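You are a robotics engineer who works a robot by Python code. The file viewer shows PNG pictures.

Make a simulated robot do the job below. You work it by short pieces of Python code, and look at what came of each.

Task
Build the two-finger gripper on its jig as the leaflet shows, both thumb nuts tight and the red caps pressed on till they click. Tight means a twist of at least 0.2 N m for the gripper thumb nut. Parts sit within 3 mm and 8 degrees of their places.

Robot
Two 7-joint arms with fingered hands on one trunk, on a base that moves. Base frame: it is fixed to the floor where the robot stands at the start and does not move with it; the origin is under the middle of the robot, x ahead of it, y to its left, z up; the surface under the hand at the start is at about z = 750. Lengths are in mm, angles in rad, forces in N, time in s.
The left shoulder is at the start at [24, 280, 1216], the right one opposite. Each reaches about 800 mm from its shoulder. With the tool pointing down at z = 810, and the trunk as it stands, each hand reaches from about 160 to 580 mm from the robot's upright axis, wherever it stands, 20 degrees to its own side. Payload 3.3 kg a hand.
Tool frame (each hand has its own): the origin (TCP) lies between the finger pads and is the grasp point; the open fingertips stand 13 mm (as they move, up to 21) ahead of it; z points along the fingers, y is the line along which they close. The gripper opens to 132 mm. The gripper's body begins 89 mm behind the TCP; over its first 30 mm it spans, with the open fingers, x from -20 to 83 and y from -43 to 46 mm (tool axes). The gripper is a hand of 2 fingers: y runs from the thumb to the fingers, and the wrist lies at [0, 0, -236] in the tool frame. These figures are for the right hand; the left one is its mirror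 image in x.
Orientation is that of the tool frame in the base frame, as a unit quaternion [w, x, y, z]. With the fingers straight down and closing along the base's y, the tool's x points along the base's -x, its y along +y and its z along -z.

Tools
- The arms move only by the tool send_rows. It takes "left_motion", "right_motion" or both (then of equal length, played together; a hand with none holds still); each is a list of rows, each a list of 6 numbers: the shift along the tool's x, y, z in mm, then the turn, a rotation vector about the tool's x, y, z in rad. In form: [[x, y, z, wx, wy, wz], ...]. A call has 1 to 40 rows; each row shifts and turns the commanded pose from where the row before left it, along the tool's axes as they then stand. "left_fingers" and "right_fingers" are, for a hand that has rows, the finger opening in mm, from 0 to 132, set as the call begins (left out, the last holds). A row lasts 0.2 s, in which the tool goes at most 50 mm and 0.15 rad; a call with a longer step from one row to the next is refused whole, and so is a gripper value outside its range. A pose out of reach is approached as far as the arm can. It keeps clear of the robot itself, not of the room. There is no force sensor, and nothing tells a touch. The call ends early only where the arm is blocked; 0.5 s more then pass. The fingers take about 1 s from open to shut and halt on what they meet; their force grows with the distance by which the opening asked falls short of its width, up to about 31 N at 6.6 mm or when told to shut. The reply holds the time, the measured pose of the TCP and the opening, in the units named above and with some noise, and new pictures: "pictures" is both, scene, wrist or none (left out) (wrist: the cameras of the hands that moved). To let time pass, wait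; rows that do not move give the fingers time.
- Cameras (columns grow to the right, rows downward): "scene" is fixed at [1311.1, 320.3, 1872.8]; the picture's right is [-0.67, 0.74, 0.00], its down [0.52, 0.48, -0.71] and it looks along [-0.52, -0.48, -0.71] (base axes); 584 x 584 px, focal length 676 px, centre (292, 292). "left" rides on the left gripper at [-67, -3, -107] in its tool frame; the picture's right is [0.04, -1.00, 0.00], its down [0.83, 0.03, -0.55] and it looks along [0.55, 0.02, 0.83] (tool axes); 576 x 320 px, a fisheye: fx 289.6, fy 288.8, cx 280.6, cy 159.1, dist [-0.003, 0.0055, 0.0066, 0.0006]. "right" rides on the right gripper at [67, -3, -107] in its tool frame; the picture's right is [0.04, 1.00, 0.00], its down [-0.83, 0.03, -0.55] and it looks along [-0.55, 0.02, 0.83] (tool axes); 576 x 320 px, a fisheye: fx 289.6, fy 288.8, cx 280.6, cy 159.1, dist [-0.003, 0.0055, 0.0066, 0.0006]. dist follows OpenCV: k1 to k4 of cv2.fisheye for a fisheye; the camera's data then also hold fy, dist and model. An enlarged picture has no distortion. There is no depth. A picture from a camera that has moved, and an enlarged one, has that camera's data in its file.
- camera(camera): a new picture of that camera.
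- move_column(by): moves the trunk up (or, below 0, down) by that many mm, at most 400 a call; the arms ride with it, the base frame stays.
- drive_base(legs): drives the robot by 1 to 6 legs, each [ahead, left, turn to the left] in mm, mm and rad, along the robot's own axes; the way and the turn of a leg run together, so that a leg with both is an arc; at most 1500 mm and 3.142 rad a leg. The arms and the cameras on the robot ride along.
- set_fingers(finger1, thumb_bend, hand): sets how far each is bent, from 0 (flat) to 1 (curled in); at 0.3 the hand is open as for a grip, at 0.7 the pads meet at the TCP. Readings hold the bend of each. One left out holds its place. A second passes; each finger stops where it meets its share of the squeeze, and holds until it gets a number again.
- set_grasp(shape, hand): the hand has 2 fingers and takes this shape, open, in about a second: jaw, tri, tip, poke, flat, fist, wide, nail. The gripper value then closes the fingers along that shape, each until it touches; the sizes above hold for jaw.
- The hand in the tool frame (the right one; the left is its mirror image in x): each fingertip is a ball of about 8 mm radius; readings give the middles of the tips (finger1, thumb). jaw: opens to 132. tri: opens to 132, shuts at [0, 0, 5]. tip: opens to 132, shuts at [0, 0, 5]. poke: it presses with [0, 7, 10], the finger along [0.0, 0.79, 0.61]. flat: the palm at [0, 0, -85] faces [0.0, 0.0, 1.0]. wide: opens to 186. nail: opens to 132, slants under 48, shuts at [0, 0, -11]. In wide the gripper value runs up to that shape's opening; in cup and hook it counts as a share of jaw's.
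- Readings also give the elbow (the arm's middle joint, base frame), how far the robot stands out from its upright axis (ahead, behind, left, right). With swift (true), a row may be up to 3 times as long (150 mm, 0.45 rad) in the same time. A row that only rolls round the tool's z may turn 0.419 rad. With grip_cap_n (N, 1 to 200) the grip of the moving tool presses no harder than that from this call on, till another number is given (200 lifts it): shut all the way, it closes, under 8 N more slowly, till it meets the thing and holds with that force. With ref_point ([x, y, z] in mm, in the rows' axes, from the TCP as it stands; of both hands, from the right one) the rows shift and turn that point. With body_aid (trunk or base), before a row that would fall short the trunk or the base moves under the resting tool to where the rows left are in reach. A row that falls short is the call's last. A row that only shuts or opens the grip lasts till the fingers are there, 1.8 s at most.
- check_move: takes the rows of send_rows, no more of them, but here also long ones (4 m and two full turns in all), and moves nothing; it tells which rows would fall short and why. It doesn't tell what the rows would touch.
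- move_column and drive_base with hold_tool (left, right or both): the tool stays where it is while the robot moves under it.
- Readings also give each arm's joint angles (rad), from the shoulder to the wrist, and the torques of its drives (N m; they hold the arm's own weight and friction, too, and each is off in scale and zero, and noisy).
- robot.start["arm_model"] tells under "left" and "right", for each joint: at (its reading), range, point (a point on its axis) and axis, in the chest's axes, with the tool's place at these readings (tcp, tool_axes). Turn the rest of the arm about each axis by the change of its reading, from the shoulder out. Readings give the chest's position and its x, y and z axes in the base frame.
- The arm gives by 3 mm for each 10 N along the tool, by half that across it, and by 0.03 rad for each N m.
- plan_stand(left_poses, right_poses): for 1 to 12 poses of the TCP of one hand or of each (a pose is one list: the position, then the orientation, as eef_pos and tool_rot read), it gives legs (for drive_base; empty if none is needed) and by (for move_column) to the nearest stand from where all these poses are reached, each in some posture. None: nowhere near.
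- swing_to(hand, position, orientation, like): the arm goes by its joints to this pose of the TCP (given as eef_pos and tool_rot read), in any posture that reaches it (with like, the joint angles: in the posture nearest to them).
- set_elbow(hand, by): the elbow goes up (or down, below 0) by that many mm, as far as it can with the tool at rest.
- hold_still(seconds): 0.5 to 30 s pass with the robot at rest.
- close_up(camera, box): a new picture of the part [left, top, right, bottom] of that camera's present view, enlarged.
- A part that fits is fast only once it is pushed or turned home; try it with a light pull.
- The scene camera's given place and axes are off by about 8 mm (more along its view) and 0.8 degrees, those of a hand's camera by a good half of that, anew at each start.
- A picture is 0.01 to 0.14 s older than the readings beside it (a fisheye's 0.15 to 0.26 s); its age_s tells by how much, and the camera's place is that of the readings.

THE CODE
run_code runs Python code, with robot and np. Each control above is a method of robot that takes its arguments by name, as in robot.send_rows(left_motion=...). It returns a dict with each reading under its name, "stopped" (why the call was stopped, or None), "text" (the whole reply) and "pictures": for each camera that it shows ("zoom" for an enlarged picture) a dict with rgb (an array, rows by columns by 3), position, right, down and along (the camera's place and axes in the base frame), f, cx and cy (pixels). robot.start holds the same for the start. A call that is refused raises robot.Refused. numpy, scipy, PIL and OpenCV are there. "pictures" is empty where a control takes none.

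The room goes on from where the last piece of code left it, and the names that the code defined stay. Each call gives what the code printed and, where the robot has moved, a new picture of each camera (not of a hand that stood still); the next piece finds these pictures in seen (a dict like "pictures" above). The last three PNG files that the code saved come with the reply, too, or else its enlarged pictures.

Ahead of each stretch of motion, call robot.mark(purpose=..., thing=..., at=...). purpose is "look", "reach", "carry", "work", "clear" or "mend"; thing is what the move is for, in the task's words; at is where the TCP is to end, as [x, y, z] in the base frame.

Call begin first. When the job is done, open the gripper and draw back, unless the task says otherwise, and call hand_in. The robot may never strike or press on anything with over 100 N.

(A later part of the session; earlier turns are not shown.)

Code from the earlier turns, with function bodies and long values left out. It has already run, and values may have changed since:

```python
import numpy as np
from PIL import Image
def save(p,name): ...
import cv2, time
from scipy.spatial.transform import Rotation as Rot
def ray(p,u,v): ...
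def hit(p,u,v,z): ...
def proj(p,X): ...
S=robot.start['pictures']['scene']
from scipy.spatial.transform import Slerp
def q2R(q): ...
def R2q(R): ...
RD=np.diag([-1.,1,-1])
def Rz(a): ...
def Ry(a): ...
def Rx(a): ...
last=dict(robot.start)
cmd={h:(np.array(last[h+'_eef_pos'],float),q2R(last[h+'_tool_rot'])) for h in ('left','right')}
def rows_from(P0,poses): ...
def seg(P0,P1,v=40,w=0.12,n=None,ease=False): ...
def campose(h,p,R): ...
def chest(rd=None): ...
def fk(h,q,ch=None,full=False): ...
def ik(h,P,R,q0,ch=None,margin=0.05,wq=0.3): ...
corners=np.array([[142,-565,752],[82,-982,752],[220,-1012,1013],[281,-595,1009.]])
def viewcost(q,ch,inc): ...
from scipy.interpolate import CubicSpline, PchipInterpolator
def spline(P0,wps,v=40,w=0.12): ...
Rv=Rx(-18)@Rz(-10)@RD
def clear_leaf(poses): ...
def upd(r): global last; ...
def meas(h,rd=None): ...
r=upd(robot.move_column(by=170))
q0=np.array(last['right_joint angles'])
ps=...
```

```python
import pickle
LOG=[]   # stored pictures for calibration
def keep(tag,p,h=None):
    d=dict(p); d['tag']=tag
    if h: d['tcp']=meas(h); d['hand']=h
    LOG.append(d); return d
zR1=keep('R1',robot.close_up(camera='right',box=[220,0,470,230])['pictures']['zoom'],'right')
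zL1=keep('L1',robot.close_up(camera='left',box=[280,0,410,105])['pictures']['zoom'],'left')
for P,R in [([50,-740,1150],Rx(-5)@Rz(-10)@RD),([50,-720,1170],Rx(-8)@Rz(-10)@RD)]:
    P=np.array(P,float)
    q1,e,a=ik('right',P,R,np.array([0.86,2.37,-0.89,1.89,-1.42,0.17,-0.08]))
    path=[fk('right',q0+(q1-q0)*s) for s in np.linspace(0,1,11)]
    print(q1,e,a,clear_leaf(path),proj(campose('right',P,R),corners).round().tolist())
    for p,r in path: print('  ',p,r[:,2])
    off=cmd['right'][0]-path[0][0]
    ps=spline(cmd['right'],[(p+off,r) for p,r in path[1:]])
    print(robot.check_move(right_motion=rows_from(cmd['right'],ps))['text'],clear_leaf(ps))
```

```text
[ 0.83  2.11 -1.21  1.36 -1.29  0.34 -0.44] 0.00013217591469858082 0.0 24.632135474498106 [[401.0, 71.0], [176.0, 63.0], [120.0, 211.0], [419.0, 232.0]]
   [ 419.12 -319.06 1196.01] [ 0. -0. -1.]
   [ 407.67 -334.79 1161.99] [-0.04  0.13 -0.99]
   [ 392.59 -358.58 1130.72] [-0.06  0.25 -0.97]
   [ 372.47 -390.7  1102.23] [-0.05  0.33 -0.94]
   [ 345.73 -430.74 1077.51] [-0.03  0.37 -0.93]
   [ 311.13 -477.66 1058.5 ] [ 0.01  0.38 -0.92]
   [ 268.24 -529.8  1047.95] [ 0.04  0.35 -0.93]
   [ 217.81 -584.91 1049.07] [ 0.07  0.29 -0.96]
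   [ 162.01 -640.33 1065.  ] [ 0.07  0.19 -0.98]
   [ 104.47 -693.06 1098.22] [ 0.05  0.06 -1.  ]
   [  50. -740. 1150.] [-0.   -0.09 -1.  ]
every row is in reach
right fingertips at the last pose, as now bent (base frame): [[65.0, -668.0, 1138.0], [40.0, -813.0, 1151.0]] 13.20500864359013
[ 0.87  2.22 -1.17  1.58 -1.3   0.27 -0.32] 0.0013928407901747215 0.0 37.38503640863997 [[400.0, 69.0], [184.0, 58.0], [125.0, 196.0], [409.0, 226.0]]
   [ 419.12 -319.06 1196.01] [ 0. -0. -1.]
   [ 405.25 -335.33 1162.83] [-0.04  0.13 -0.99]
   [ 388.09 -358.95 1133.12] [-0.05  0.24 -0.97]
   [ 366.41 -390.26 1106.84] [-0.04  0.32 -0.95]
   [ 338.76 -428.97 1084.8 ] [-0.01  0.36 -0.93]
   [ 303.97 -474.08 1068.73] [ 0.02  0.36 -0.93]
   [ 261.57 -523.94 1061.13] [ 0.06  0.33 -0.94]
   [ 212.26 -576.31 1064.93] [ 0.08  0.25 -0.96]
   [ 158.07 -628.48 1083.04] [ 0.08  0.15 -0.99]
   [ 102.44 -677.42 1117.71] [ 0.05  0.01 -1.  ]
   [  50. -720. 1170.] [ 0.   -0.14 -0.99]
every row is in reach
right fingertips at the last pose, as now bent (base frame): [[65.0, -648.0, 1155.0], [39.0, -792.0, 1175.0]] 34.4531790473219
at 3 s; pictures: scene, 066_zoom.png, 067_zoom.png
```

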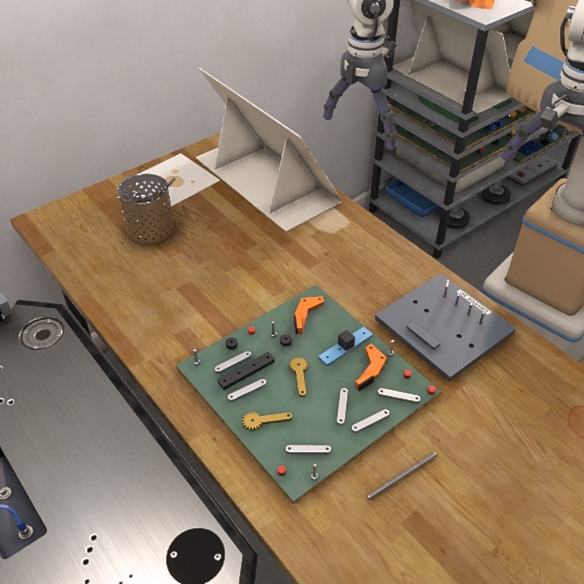

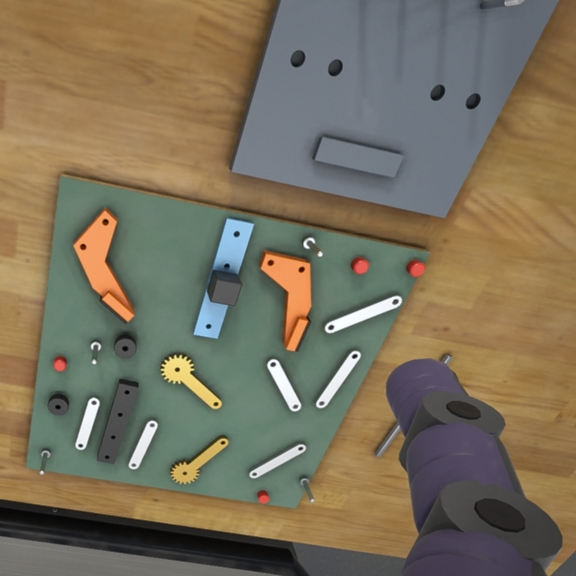

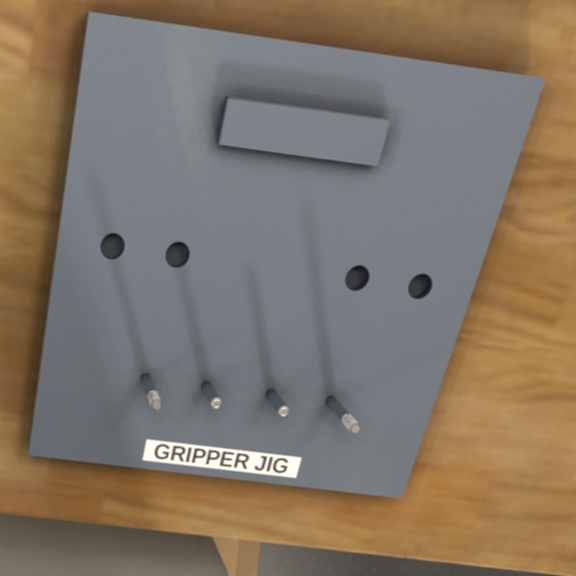

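```python
rng=np.random.default_rng(0)
res=[]
t0=time.time()
for i in range(400):
    a=([rng.uniform(250,430),rng.uniform(-520,-380),rng.uniform(1060,1170)],Ry(rng.uniform(-15,15))@Rx(rng.uniform(-5,30))@RD)
    b=([rng.uniform(110,300),rng.uniform(-660,-500),rng.uniform(1060,1170)],Ry(rng.uniform(-15,15))@Rx(rng.uniform(-5,30))@Rz(-5)@RD)
    c=([50,-720,1170],Rx(-8)@Rz(-10)@RD)
    ps=spline(cmd['right'],[a,b,c])
    cl=clear_leaf(ps)
    if cl<70: continue
    t=robot.check_move(right_motion=rows_from(cmd['right'],ps))['text']
    if 'every row' in t:
        res.append((cl,len(ps),[a,b,c])); print(i,round(cl),len(ps),np.round(a[0]),a[1][:,2],np.round(b[0]),b[1][:,2])
    if len(res)>=6 or time.time()-t0>90: break
print(i,time.time()-t0)
```

```text
19 81 16 [ 285. -446. 1118.] [ 0.19  0.49 -0.85] [ 219. -659. 1145.] [-0.24  0.27 -0.93]
40 83 21 [ 286. -389. 1070.] [ 0.25  0.11 -0.96] [ 298. -618. 1151.] [ 0.16  0.27 -0.95]
45 80 15 [ 378. -402. 1135.] [ 0.07  0.26 -0.96] [ 217. -510. 1103.] [ 0.16  0.43 -0.89]
107 78 15 [ 273. -401. 1150.] [ 0.17  0.43 -0.89] [ 209. -541. 1089.] [ 0.13  0.42 -0.9 ]
136 72 16 [ 339. -408. 1089.] [ 0.16  0.48 -0.86] [ 276. -520. 1112.] [ 0.22  0.36 -0.91]
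150 73 17 [ 259. -428. 1061.] [ 0.23 -0.07 -0.97] [ 219. -534. 1068.] [ 0.09  0.14 -0.99]
150 40.01172089576721
at 3 s; pictures: scene
```

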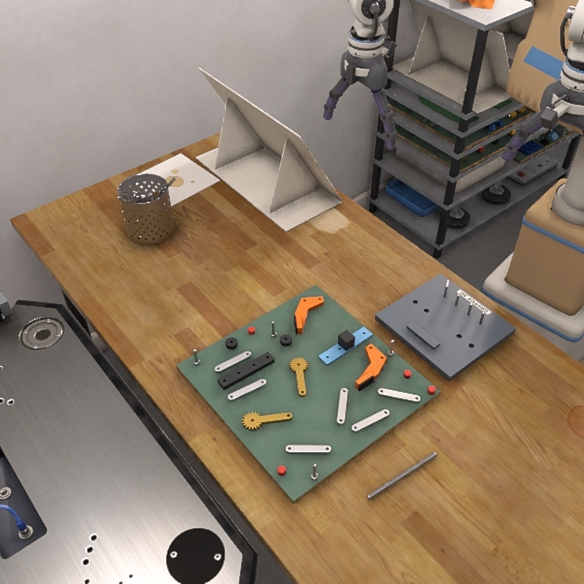

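```python
def status(h):
    p,R=meas(h); e=Rot.from_matrix(R@cmd[h][1].T).as_rotvec()
    print(h,'t',last['time_s'],'pos',p,'err',p-cmd[h][0],'roterr deg',np.degrees(e),'open',last[h+'_opening'],'q',np.array(last[h+'_joint angles']))
def send(h,poses,fingers=None,check=True,quiet=False,**kw):
    rows=rows_from(cmd[h],poses)
    if check:
        t=robot.check_move(**{h+'_motion':rows})['text']
        if 'every row' not in t: raise RuntimeError(t)
    a={h+'_motion':rows}
    if fingers is not None: a[h+'_fingers']=float(fingers)
    r=upd(robot.send_rows(**a,**kw))
    cmd[h]=(np.array(poses[-1][0],float),poses[-1][1])
    if r['stopped']: print('STOPPED',r['stopped']); cmd[h]=meas(h)
    if not quiet: status(h)
    return r
leaf_path=res[2][2]; leaf_start=cmd['right']
r=send('right',spline(cmd['right'],leaf_path)); print(r['text'])
zz=robot.close_up(camera='right',box=[110,30,430,260])
```

```text
right t 6.4 pos [  48.8 -718.2 1172.7] err [-1.2  1.8  2.7] roterr deg [-0.18 -0.07  0.23] open 132.1 q [ 0.76  2.28 -1.19  1.64 -1.16  0.34 -0.26]
time_s: 6.4
left_eef_pos: [408.1, 39.4, 1258.6]
left_tool_rot: [0.0, 0.0, 1.0, 0.001]
left_opening: 131.9
left_shape: jaw
left_bend: [0.3, 0.3]
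left_fingertips: [[-0.1, 73.8, 4.8], [0.8, -75.5, 4.6]]
left_joint angles: [2.297, -0.209, -2.112, 1.169, -1.213, 0.916, -1.794]
left_joint torques: [14.88, 3.79, 2.88, -4.8, 0.16, 0.03, -0.26]
left_elbow: [239.3, 198.1, 1558.8]
right_eef_pos: [48.8, -718.2, 1172.7]
right_tool_rot: [0.007, 0.085, 0.994, -0.071]
right_opening: 132.1
right_shape: jaw
right_bend: [0.3, 0.3]
right_fingertips: [[0.5, 73.6, 4.9], [0.3, -74.0, 5.3]]
right_joint angles: [0.756, 2.279, -1.194, 1.635, -1.164, 0.344, -0.262]
right_joint torques: [-0.12, 9.43, 5.45, -1.14, 0.01, -0.27, 0.03]
right_elbow: [-87.4, -516.2, 1516.5]
right joints allow a turn about the tool's z of: [3.316, -3.491]
trunk travel left (down, up): [-667.0, 94.0]
robot x, y, heading: [0.4, 0.3, 0.001]
stands out: [500.0, 280.0, 338.0, 805.0]
chest position: [2.6, -3.9, 1384.7]
chest axes: [[1.0, 0.0, -0.0035], [0.0, 1.0, 0.0029], [0.0035, -0.0029, 1.0]]
at 6 s; pictures: scene, right, 185_zoom.png
```

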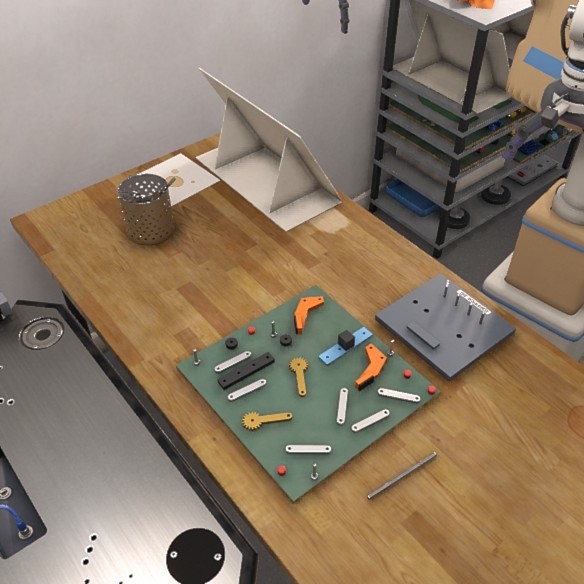

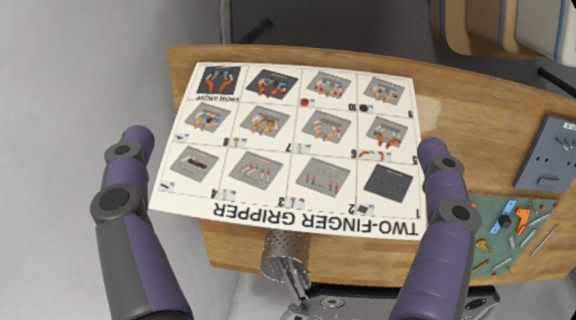

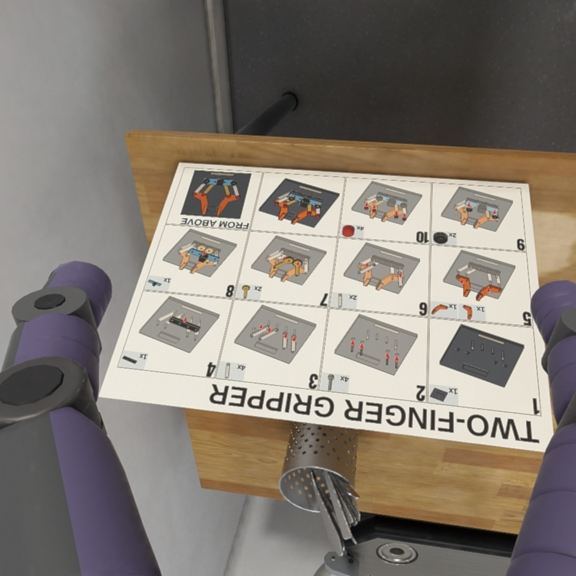

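```python
zl=zz['pictures']['zoom']
# leaflet corners in the zoom: TL, TR, BR, BL (as read upright)
cuv=[(549,451),(101,396),(178,162),(527,184)]
rays=np.array([ray(zl,*uv) for uv in cuv])
Hm=cv2.getPerspectiveTransform(np.float32([[0,0],[420,0],[420,297],[0,297]]),np.float32(cuv))
Rcam=robot.camera(camera='right')['pictures']['right']
def leaf_dir(x,y):
    w=Hm@np.stack([x.ravel(),y.ravel(),np.ones(x.size)]); u=w[0]/w[2]; v=w[1]/w[2]
    return ((u-zl['cx'])/zl['f'])[:,None]*zl['right']+((v-zl['cy'])/zl['f'])[:,None]*zl['down']+zl['along']
def leaf_crop(x0,y0,x1,y1,s=8,n=3):
    X,Y=np.meshgrid(np.arange(x0,x1,1/s),np.arange(y0,y1,1/s)); D=leaf_dir(X,Y)
    uv=proj(Rcam,Rcam['position']+D*400); c=(uv.min(0)+uv.max(0))/2; hw=max(40,(uv.max(0)-uv.min(0)).max()/2+2)
    acc=0
    for i in range(n):
        z=robot.close_up(camera='right',box=[int(c[0]-hw),int(c[1]-hw),int(c[0]+hw),int(c[1]+hw)])['pictures']['zoom']
        m=proj(z,z['position']+D*400).reshape(X.shape+(2,)).astype(np.float32)
        acc=acc+cv2.remap(np.asarray(z['rgb']),m[...,0],m[...,1],cv2.INTER_CUBIC).astype(float)
    return (acc/n).clip(0,255).astype(np.uint8)
pan={}
for r_ in range(3):
    for c_ in range(4):
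        pan[r_*4+c_+1]=leaf_crop(6+c_*100,32+r_*84,6+c_*100+108,32+r_*84+92,s=7,n=1)
def grid(ims,nc,name):
    H=max(i.shape[0] for i in ims);W=max(i.shape[1] for i in ims);nr=(len(ims)+nc-1)//nc
    G=np.zeros((H*nr,W*nc,3),np.uint8)
    for k,i in enumerate(ims): G[(k//nc)*H:(k//nc)*H+i.shape[0],(k%nc)*W:(k%nc)*W+i.shape[1]]=i
    Image.fromarray(G).save(name)
grid([pan[i] for i in (1,2,3,4)],2,'leafA.png');grid([pan[i] for i in (5,6,7,8)],2,'leafB.png');grid([pan[i] for i in (9,10,11,12)],2,'leafC.png')
```

```text
at 6 s; pictures: leafA.png, leafB.png, leafC.png
```

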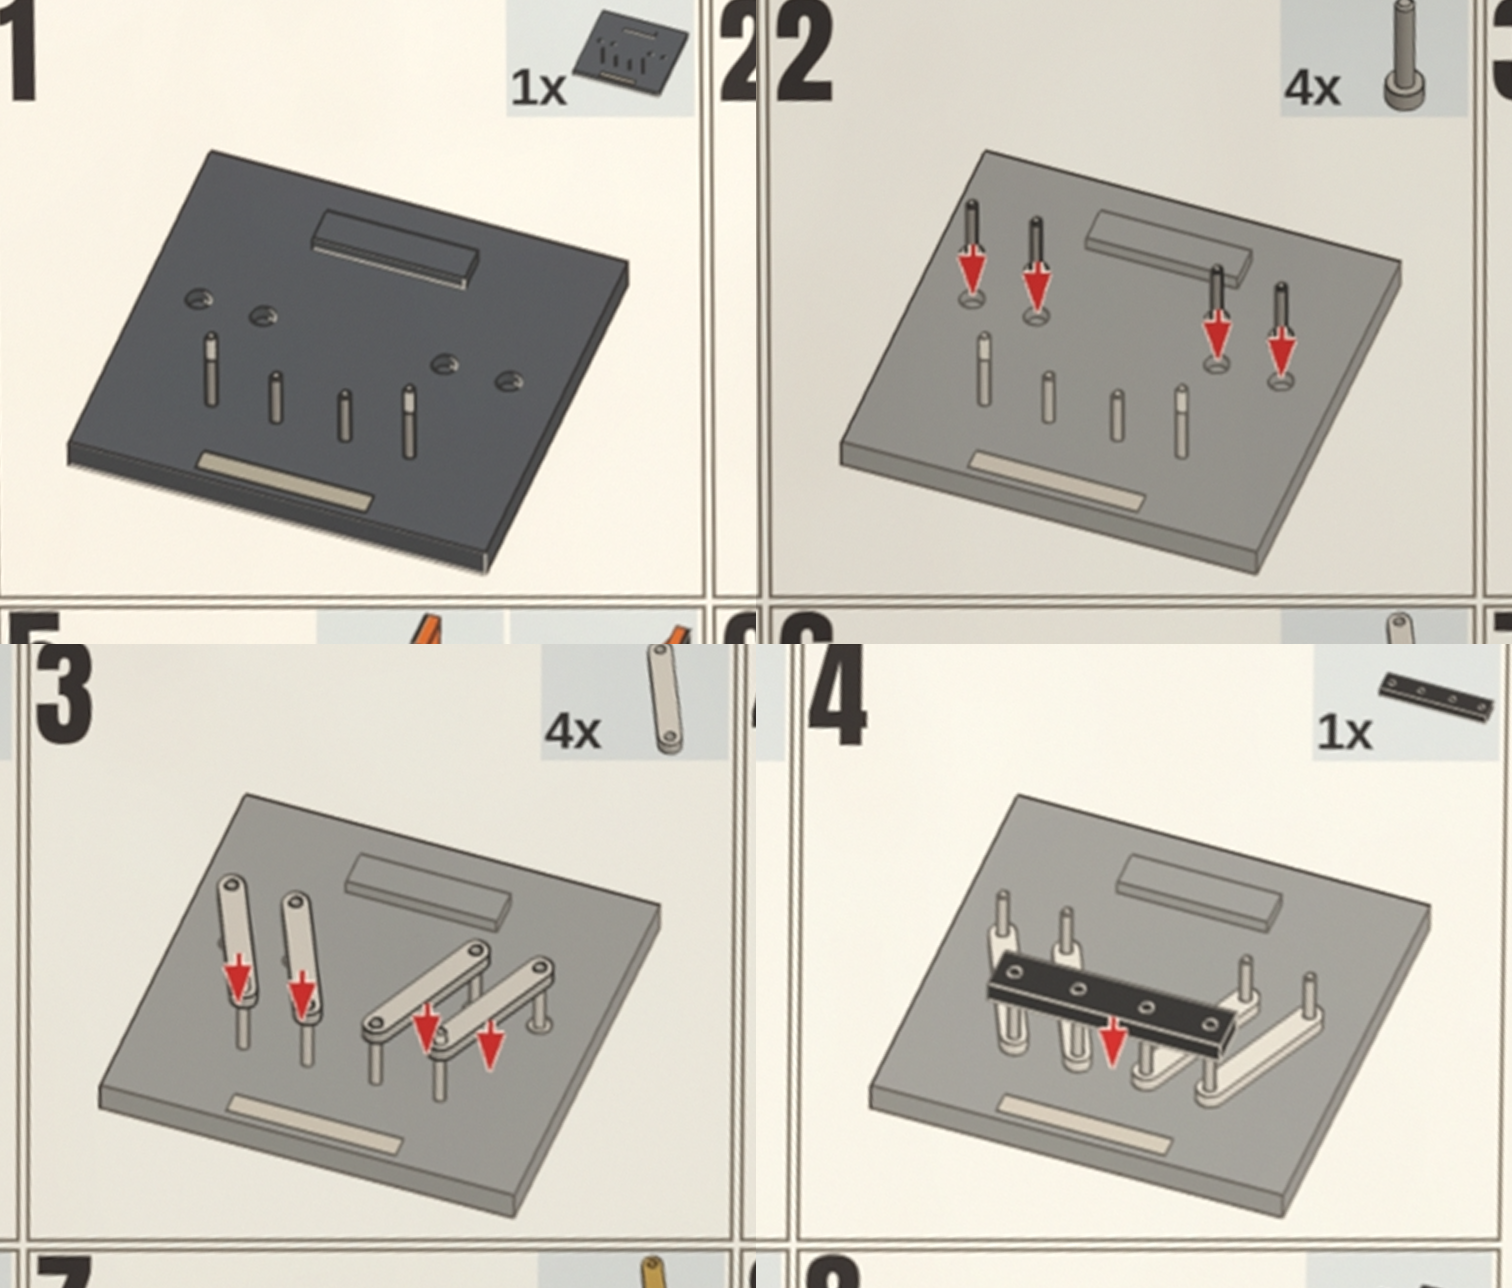

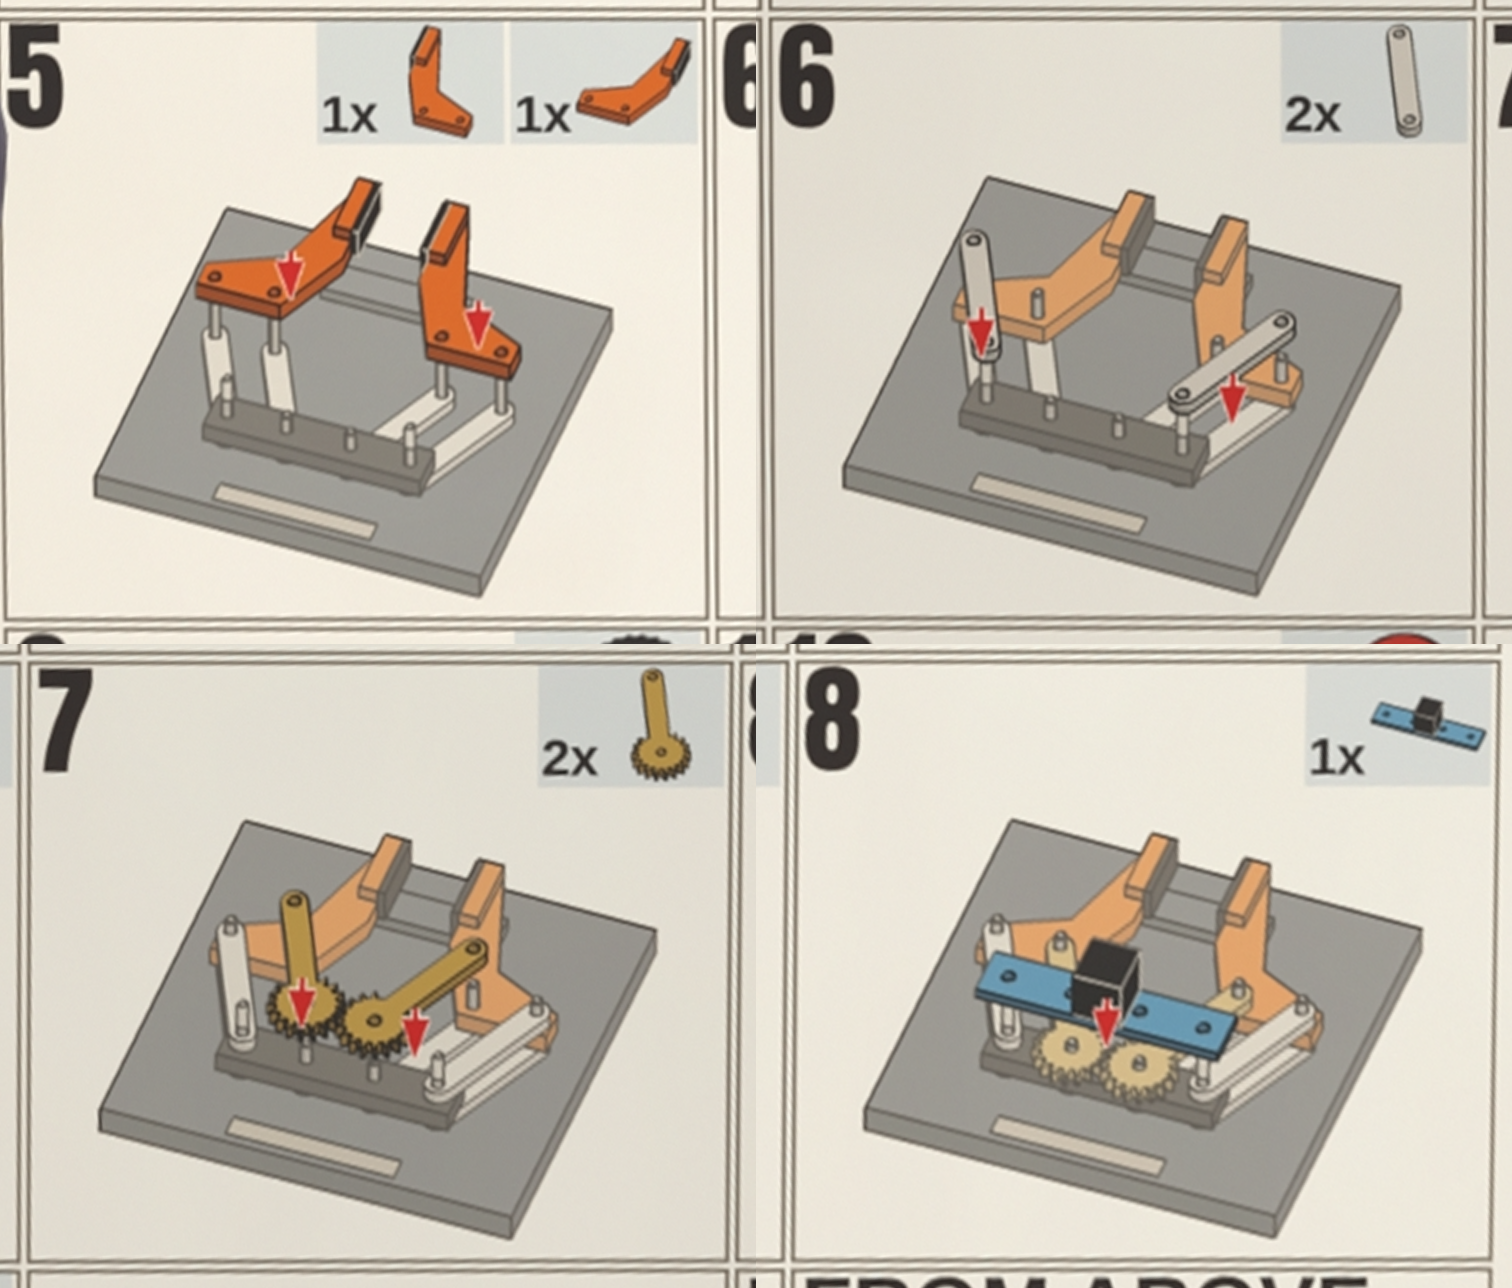

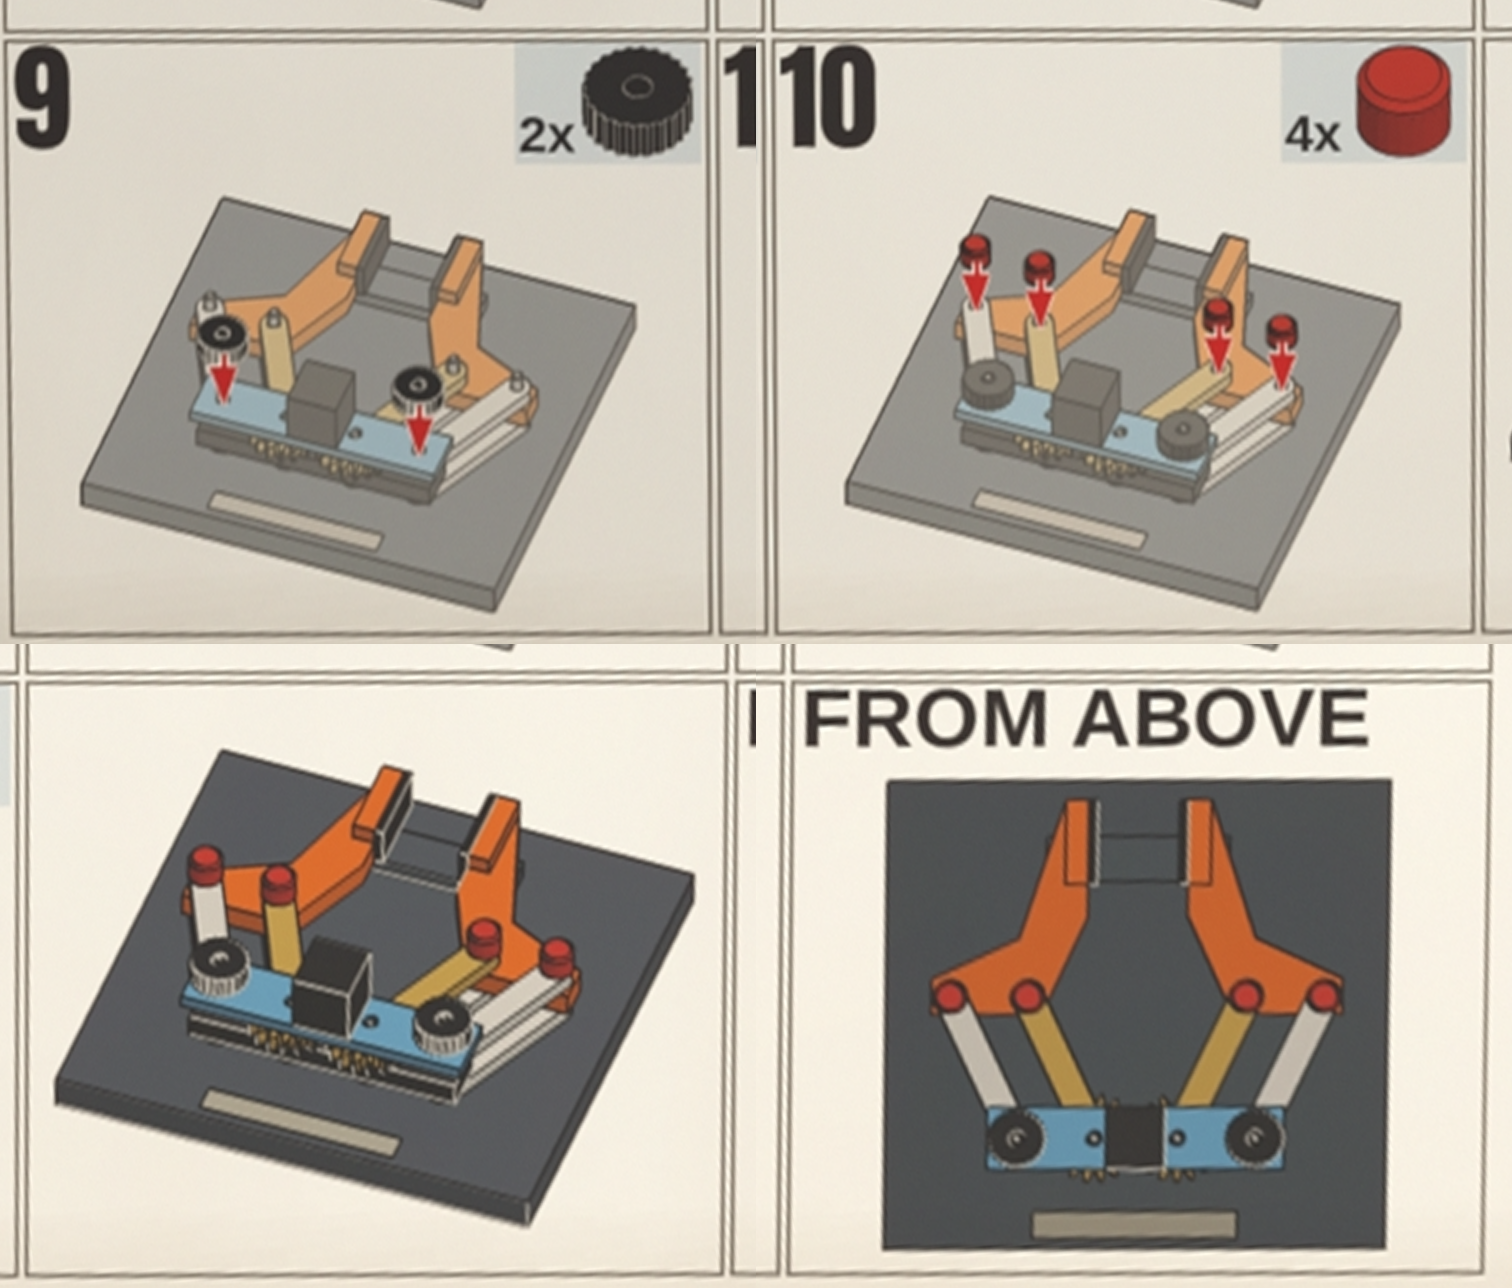

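```python
def camrel(p,tcp):
    P,R=tcp
    return R.T@(p['position']-P), R.T@np.array([p['right'],p['down'],p['along']]).T
np.set_printoptions(precision=4)
for h in('left','right'):
    print(h,camrel(robot.start['pictures'][h],meas(h,robot.start)))
print(camrel(zR1,zR1['tcp']),camrel(zL1,zL1['tcp']))
for i in range(3):
    r=robot.camera(camera='right'); p=r['pictures']['right']; print(r['text'],list(r.keys()),p['position'],p['along'],camrel(p,meas('right'))[0])
np.set_printoptions(precision=2)
```

```text
left (array([ -67.3   ,   -1.1852, -107.4026]), array([[ 0.0421,  0.8326,  0.5523],
       [-0.9991,  0.0349,  0.0237],
       [ 0.0004, -0.5528,  0.8332]]))
right (array([  67.2193,   -2.4   , -109.5658]), array([[ 0.0406, -0.833 , -0.5518],
       [ 0.9992,  0.034 ,  0.0222],
       [ 0.0003, -0.5523,  0.8337]]))
(array([  67.9121,   -2.4879, -105.9696]), array([[ 0.0408, -0.8331, -0.5517],
       [ 0.9992,  0.0347,  0.0215],
       [ 0.0013, -0.5521,  0.8338]])) (array([ -67.9   ,   -2.0868, -106.6044]), array([[ 0.0425,  0.8321,  0.5531],
       [-0.9991,  0.0351,  0.024 ],
       [ 0.0006, -0.5535,  0.8327]]))
taken ['stopped', 'text', 'taken', 'pictures'] [ -18.8 -697.1 1276.5] [ 0.5499 -0.1906 -0.8132] [  67.4638   -5.4262 -105.8707]
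taken ['stopped', 'text', 'taken', 'pictures'] [ -18.8 -697.1 1276.5] [ 0.5499 -0.1906 -0.8132] [  67.4638   -5.4262 -105.8707]
taken ['stopped', 'text', 'taken', 'pictures'] [ -18.8 -697.1 1276.5] [ 0.5499 -0.1906 -0.8132] [  67.4638   -5.4262 -105.8707]
at 6 s; pictures: none, as the robot has not moved
```

```python
for i in range(4):
    r=upd(robot.hold_still(seconds=0.5)); p=robot.camera(camera='right')['pictures']['right']; pl=robot.camera(camera='left')['pictures']['left']
    print(r['time_s'],r['right_eef_pos'],r['right_tool_rot'],p['position'],np.round(p['along'],4).tolist(),camrel(p,meas('right'))[0],'|',r['left_eef_pos'],pl['position'],r['chest position'],r['robot x, y, heading'],r['right_joint angles'])
print(cmd['right'][0],camrel(p,cmd['right'])[0])
```

```text
6.9 [48.9, -720.1, 1171.6] [0.007, 0.085, 0.994, -0.071] [ -18.2 -695.9 1276.8] [0.5495, -0.1895, -0.8137] [  67.46   -2.51 -107.7 ] | [408.0, 39.3, 1258.8] [ 476.6   37.  1367. ] [2.4, -3.9, 1384.7] [0.4, 0.3, 0.001] [0.756, 2.279, -1.192, 1.637, -1.164, 0.344, -0.258]
7.4 [48.6, -720.2, 1172.1] [0.007, 0.085, 0.994, -0.072] [ -18.5 -696.  1277.2] [0.5495, -0.1898, -0.8136] [  67.44   -2.71 -107.6 ] | [407.9, 39.4, 1258.8] [ 476.5   37.1 1367. ] [2.3, -3.9, 1384.7] [0.4, 0.3, 0.001] [0.754, 2.279, -1.19, 1.637, -1.164, 0.344, -0.258]
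7.9 [48.6, -720.1, 1172.0] [0.007, 0.085, 0.994, -0.071] [ -18.4 -696.  1277.2] [0.5496, -0.1897, -0.8136] [  67.34   -2.59 -107.68] | [407.8, 39.4, 1258.8] [ 476.5   37.1 1367. ] [2.3, -3.9, 1384.7] [0.4, 0.3, 0.001] [0.754, 2.279, -1.19, 1.637, -1.164, 0.344, -0.258]
8.4 [48.7, -720.1, 1172.0] [0.007, 0.085, 0.994, -0.071] [ -18.4 -696.  1277.2] [0.5496, -0.1896, -0.8136] [  67.44   -2.61 -107.68] | [407.9, 39.4, 1258.8] [ 476.5   37.1 1367. ] [2.3, -3.9, 1384.7] [0.4, 0.3, 0.001] [0.754, 2.279, -1.19, 1.637, -1.164, 0.344, -0.258]
[  50. -720. 1170.] [  68.9    -3.16 -109.5 ]
at 8 s; pictures: scene
```

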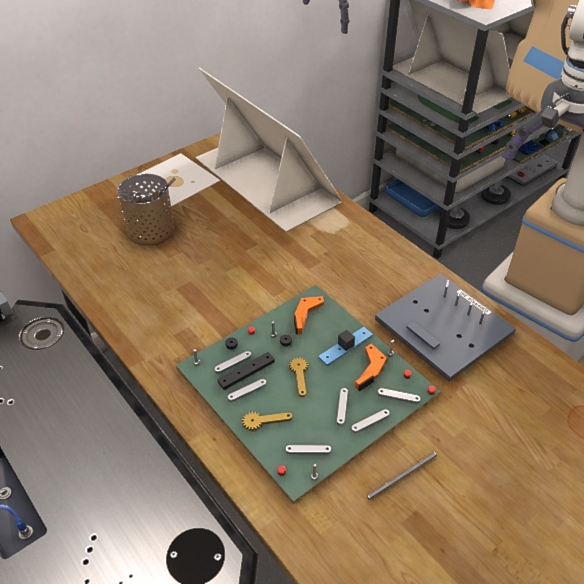

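```python
def zoom_at(cam,X,half=None,base=None):
    base=base or (S if cam=='scene' else robot.camera(camera=cam)['pictures'][cam])
    u,v=proj(base,X); W,Hh=(584,584) if cam=='scene' else (576,320)
    half=half or 48
    u=int(round(np.clip(u,half,W-half))); v=int(round(np.clip(v,half,Hh-half)))
    return robot.close_up(camera=cam,box=[u-half,v-half,u+half,v+half])['pictures']['zoom']
SZ={}
cs=dict(jigA=(285,-110,780),jigB=(345,-170,765),jigC=(365,-70,765),m1=(520,-360,760),m2=(520,-210,760),m3=(540,-80,760),m4=(660,-380,760),m5=(660,-240,760),m6=(660,-100,760),m7=(760,-380,760),m8=(780,-240,760),m9=(810,-110,760))
for k,X in cs.items(): SZ[k]=zoom_at('scene',X)
def up(im,s=1.3): return cv2.resize(np.asarray(im),None,fx=s,fy=s,interpolation=cv2.INTER_CUBIC)
ks=list(cs)
for j in range(3): grid([up(SZ[k]['rgb']) for k in ks[4*j:4*j+4]],2,f'sz{j}.png')
print(SZ['m1']['f'])
```

```text
4112.6
at 8 s; pictures: sz0.png, sz1.png, sz2.png
```

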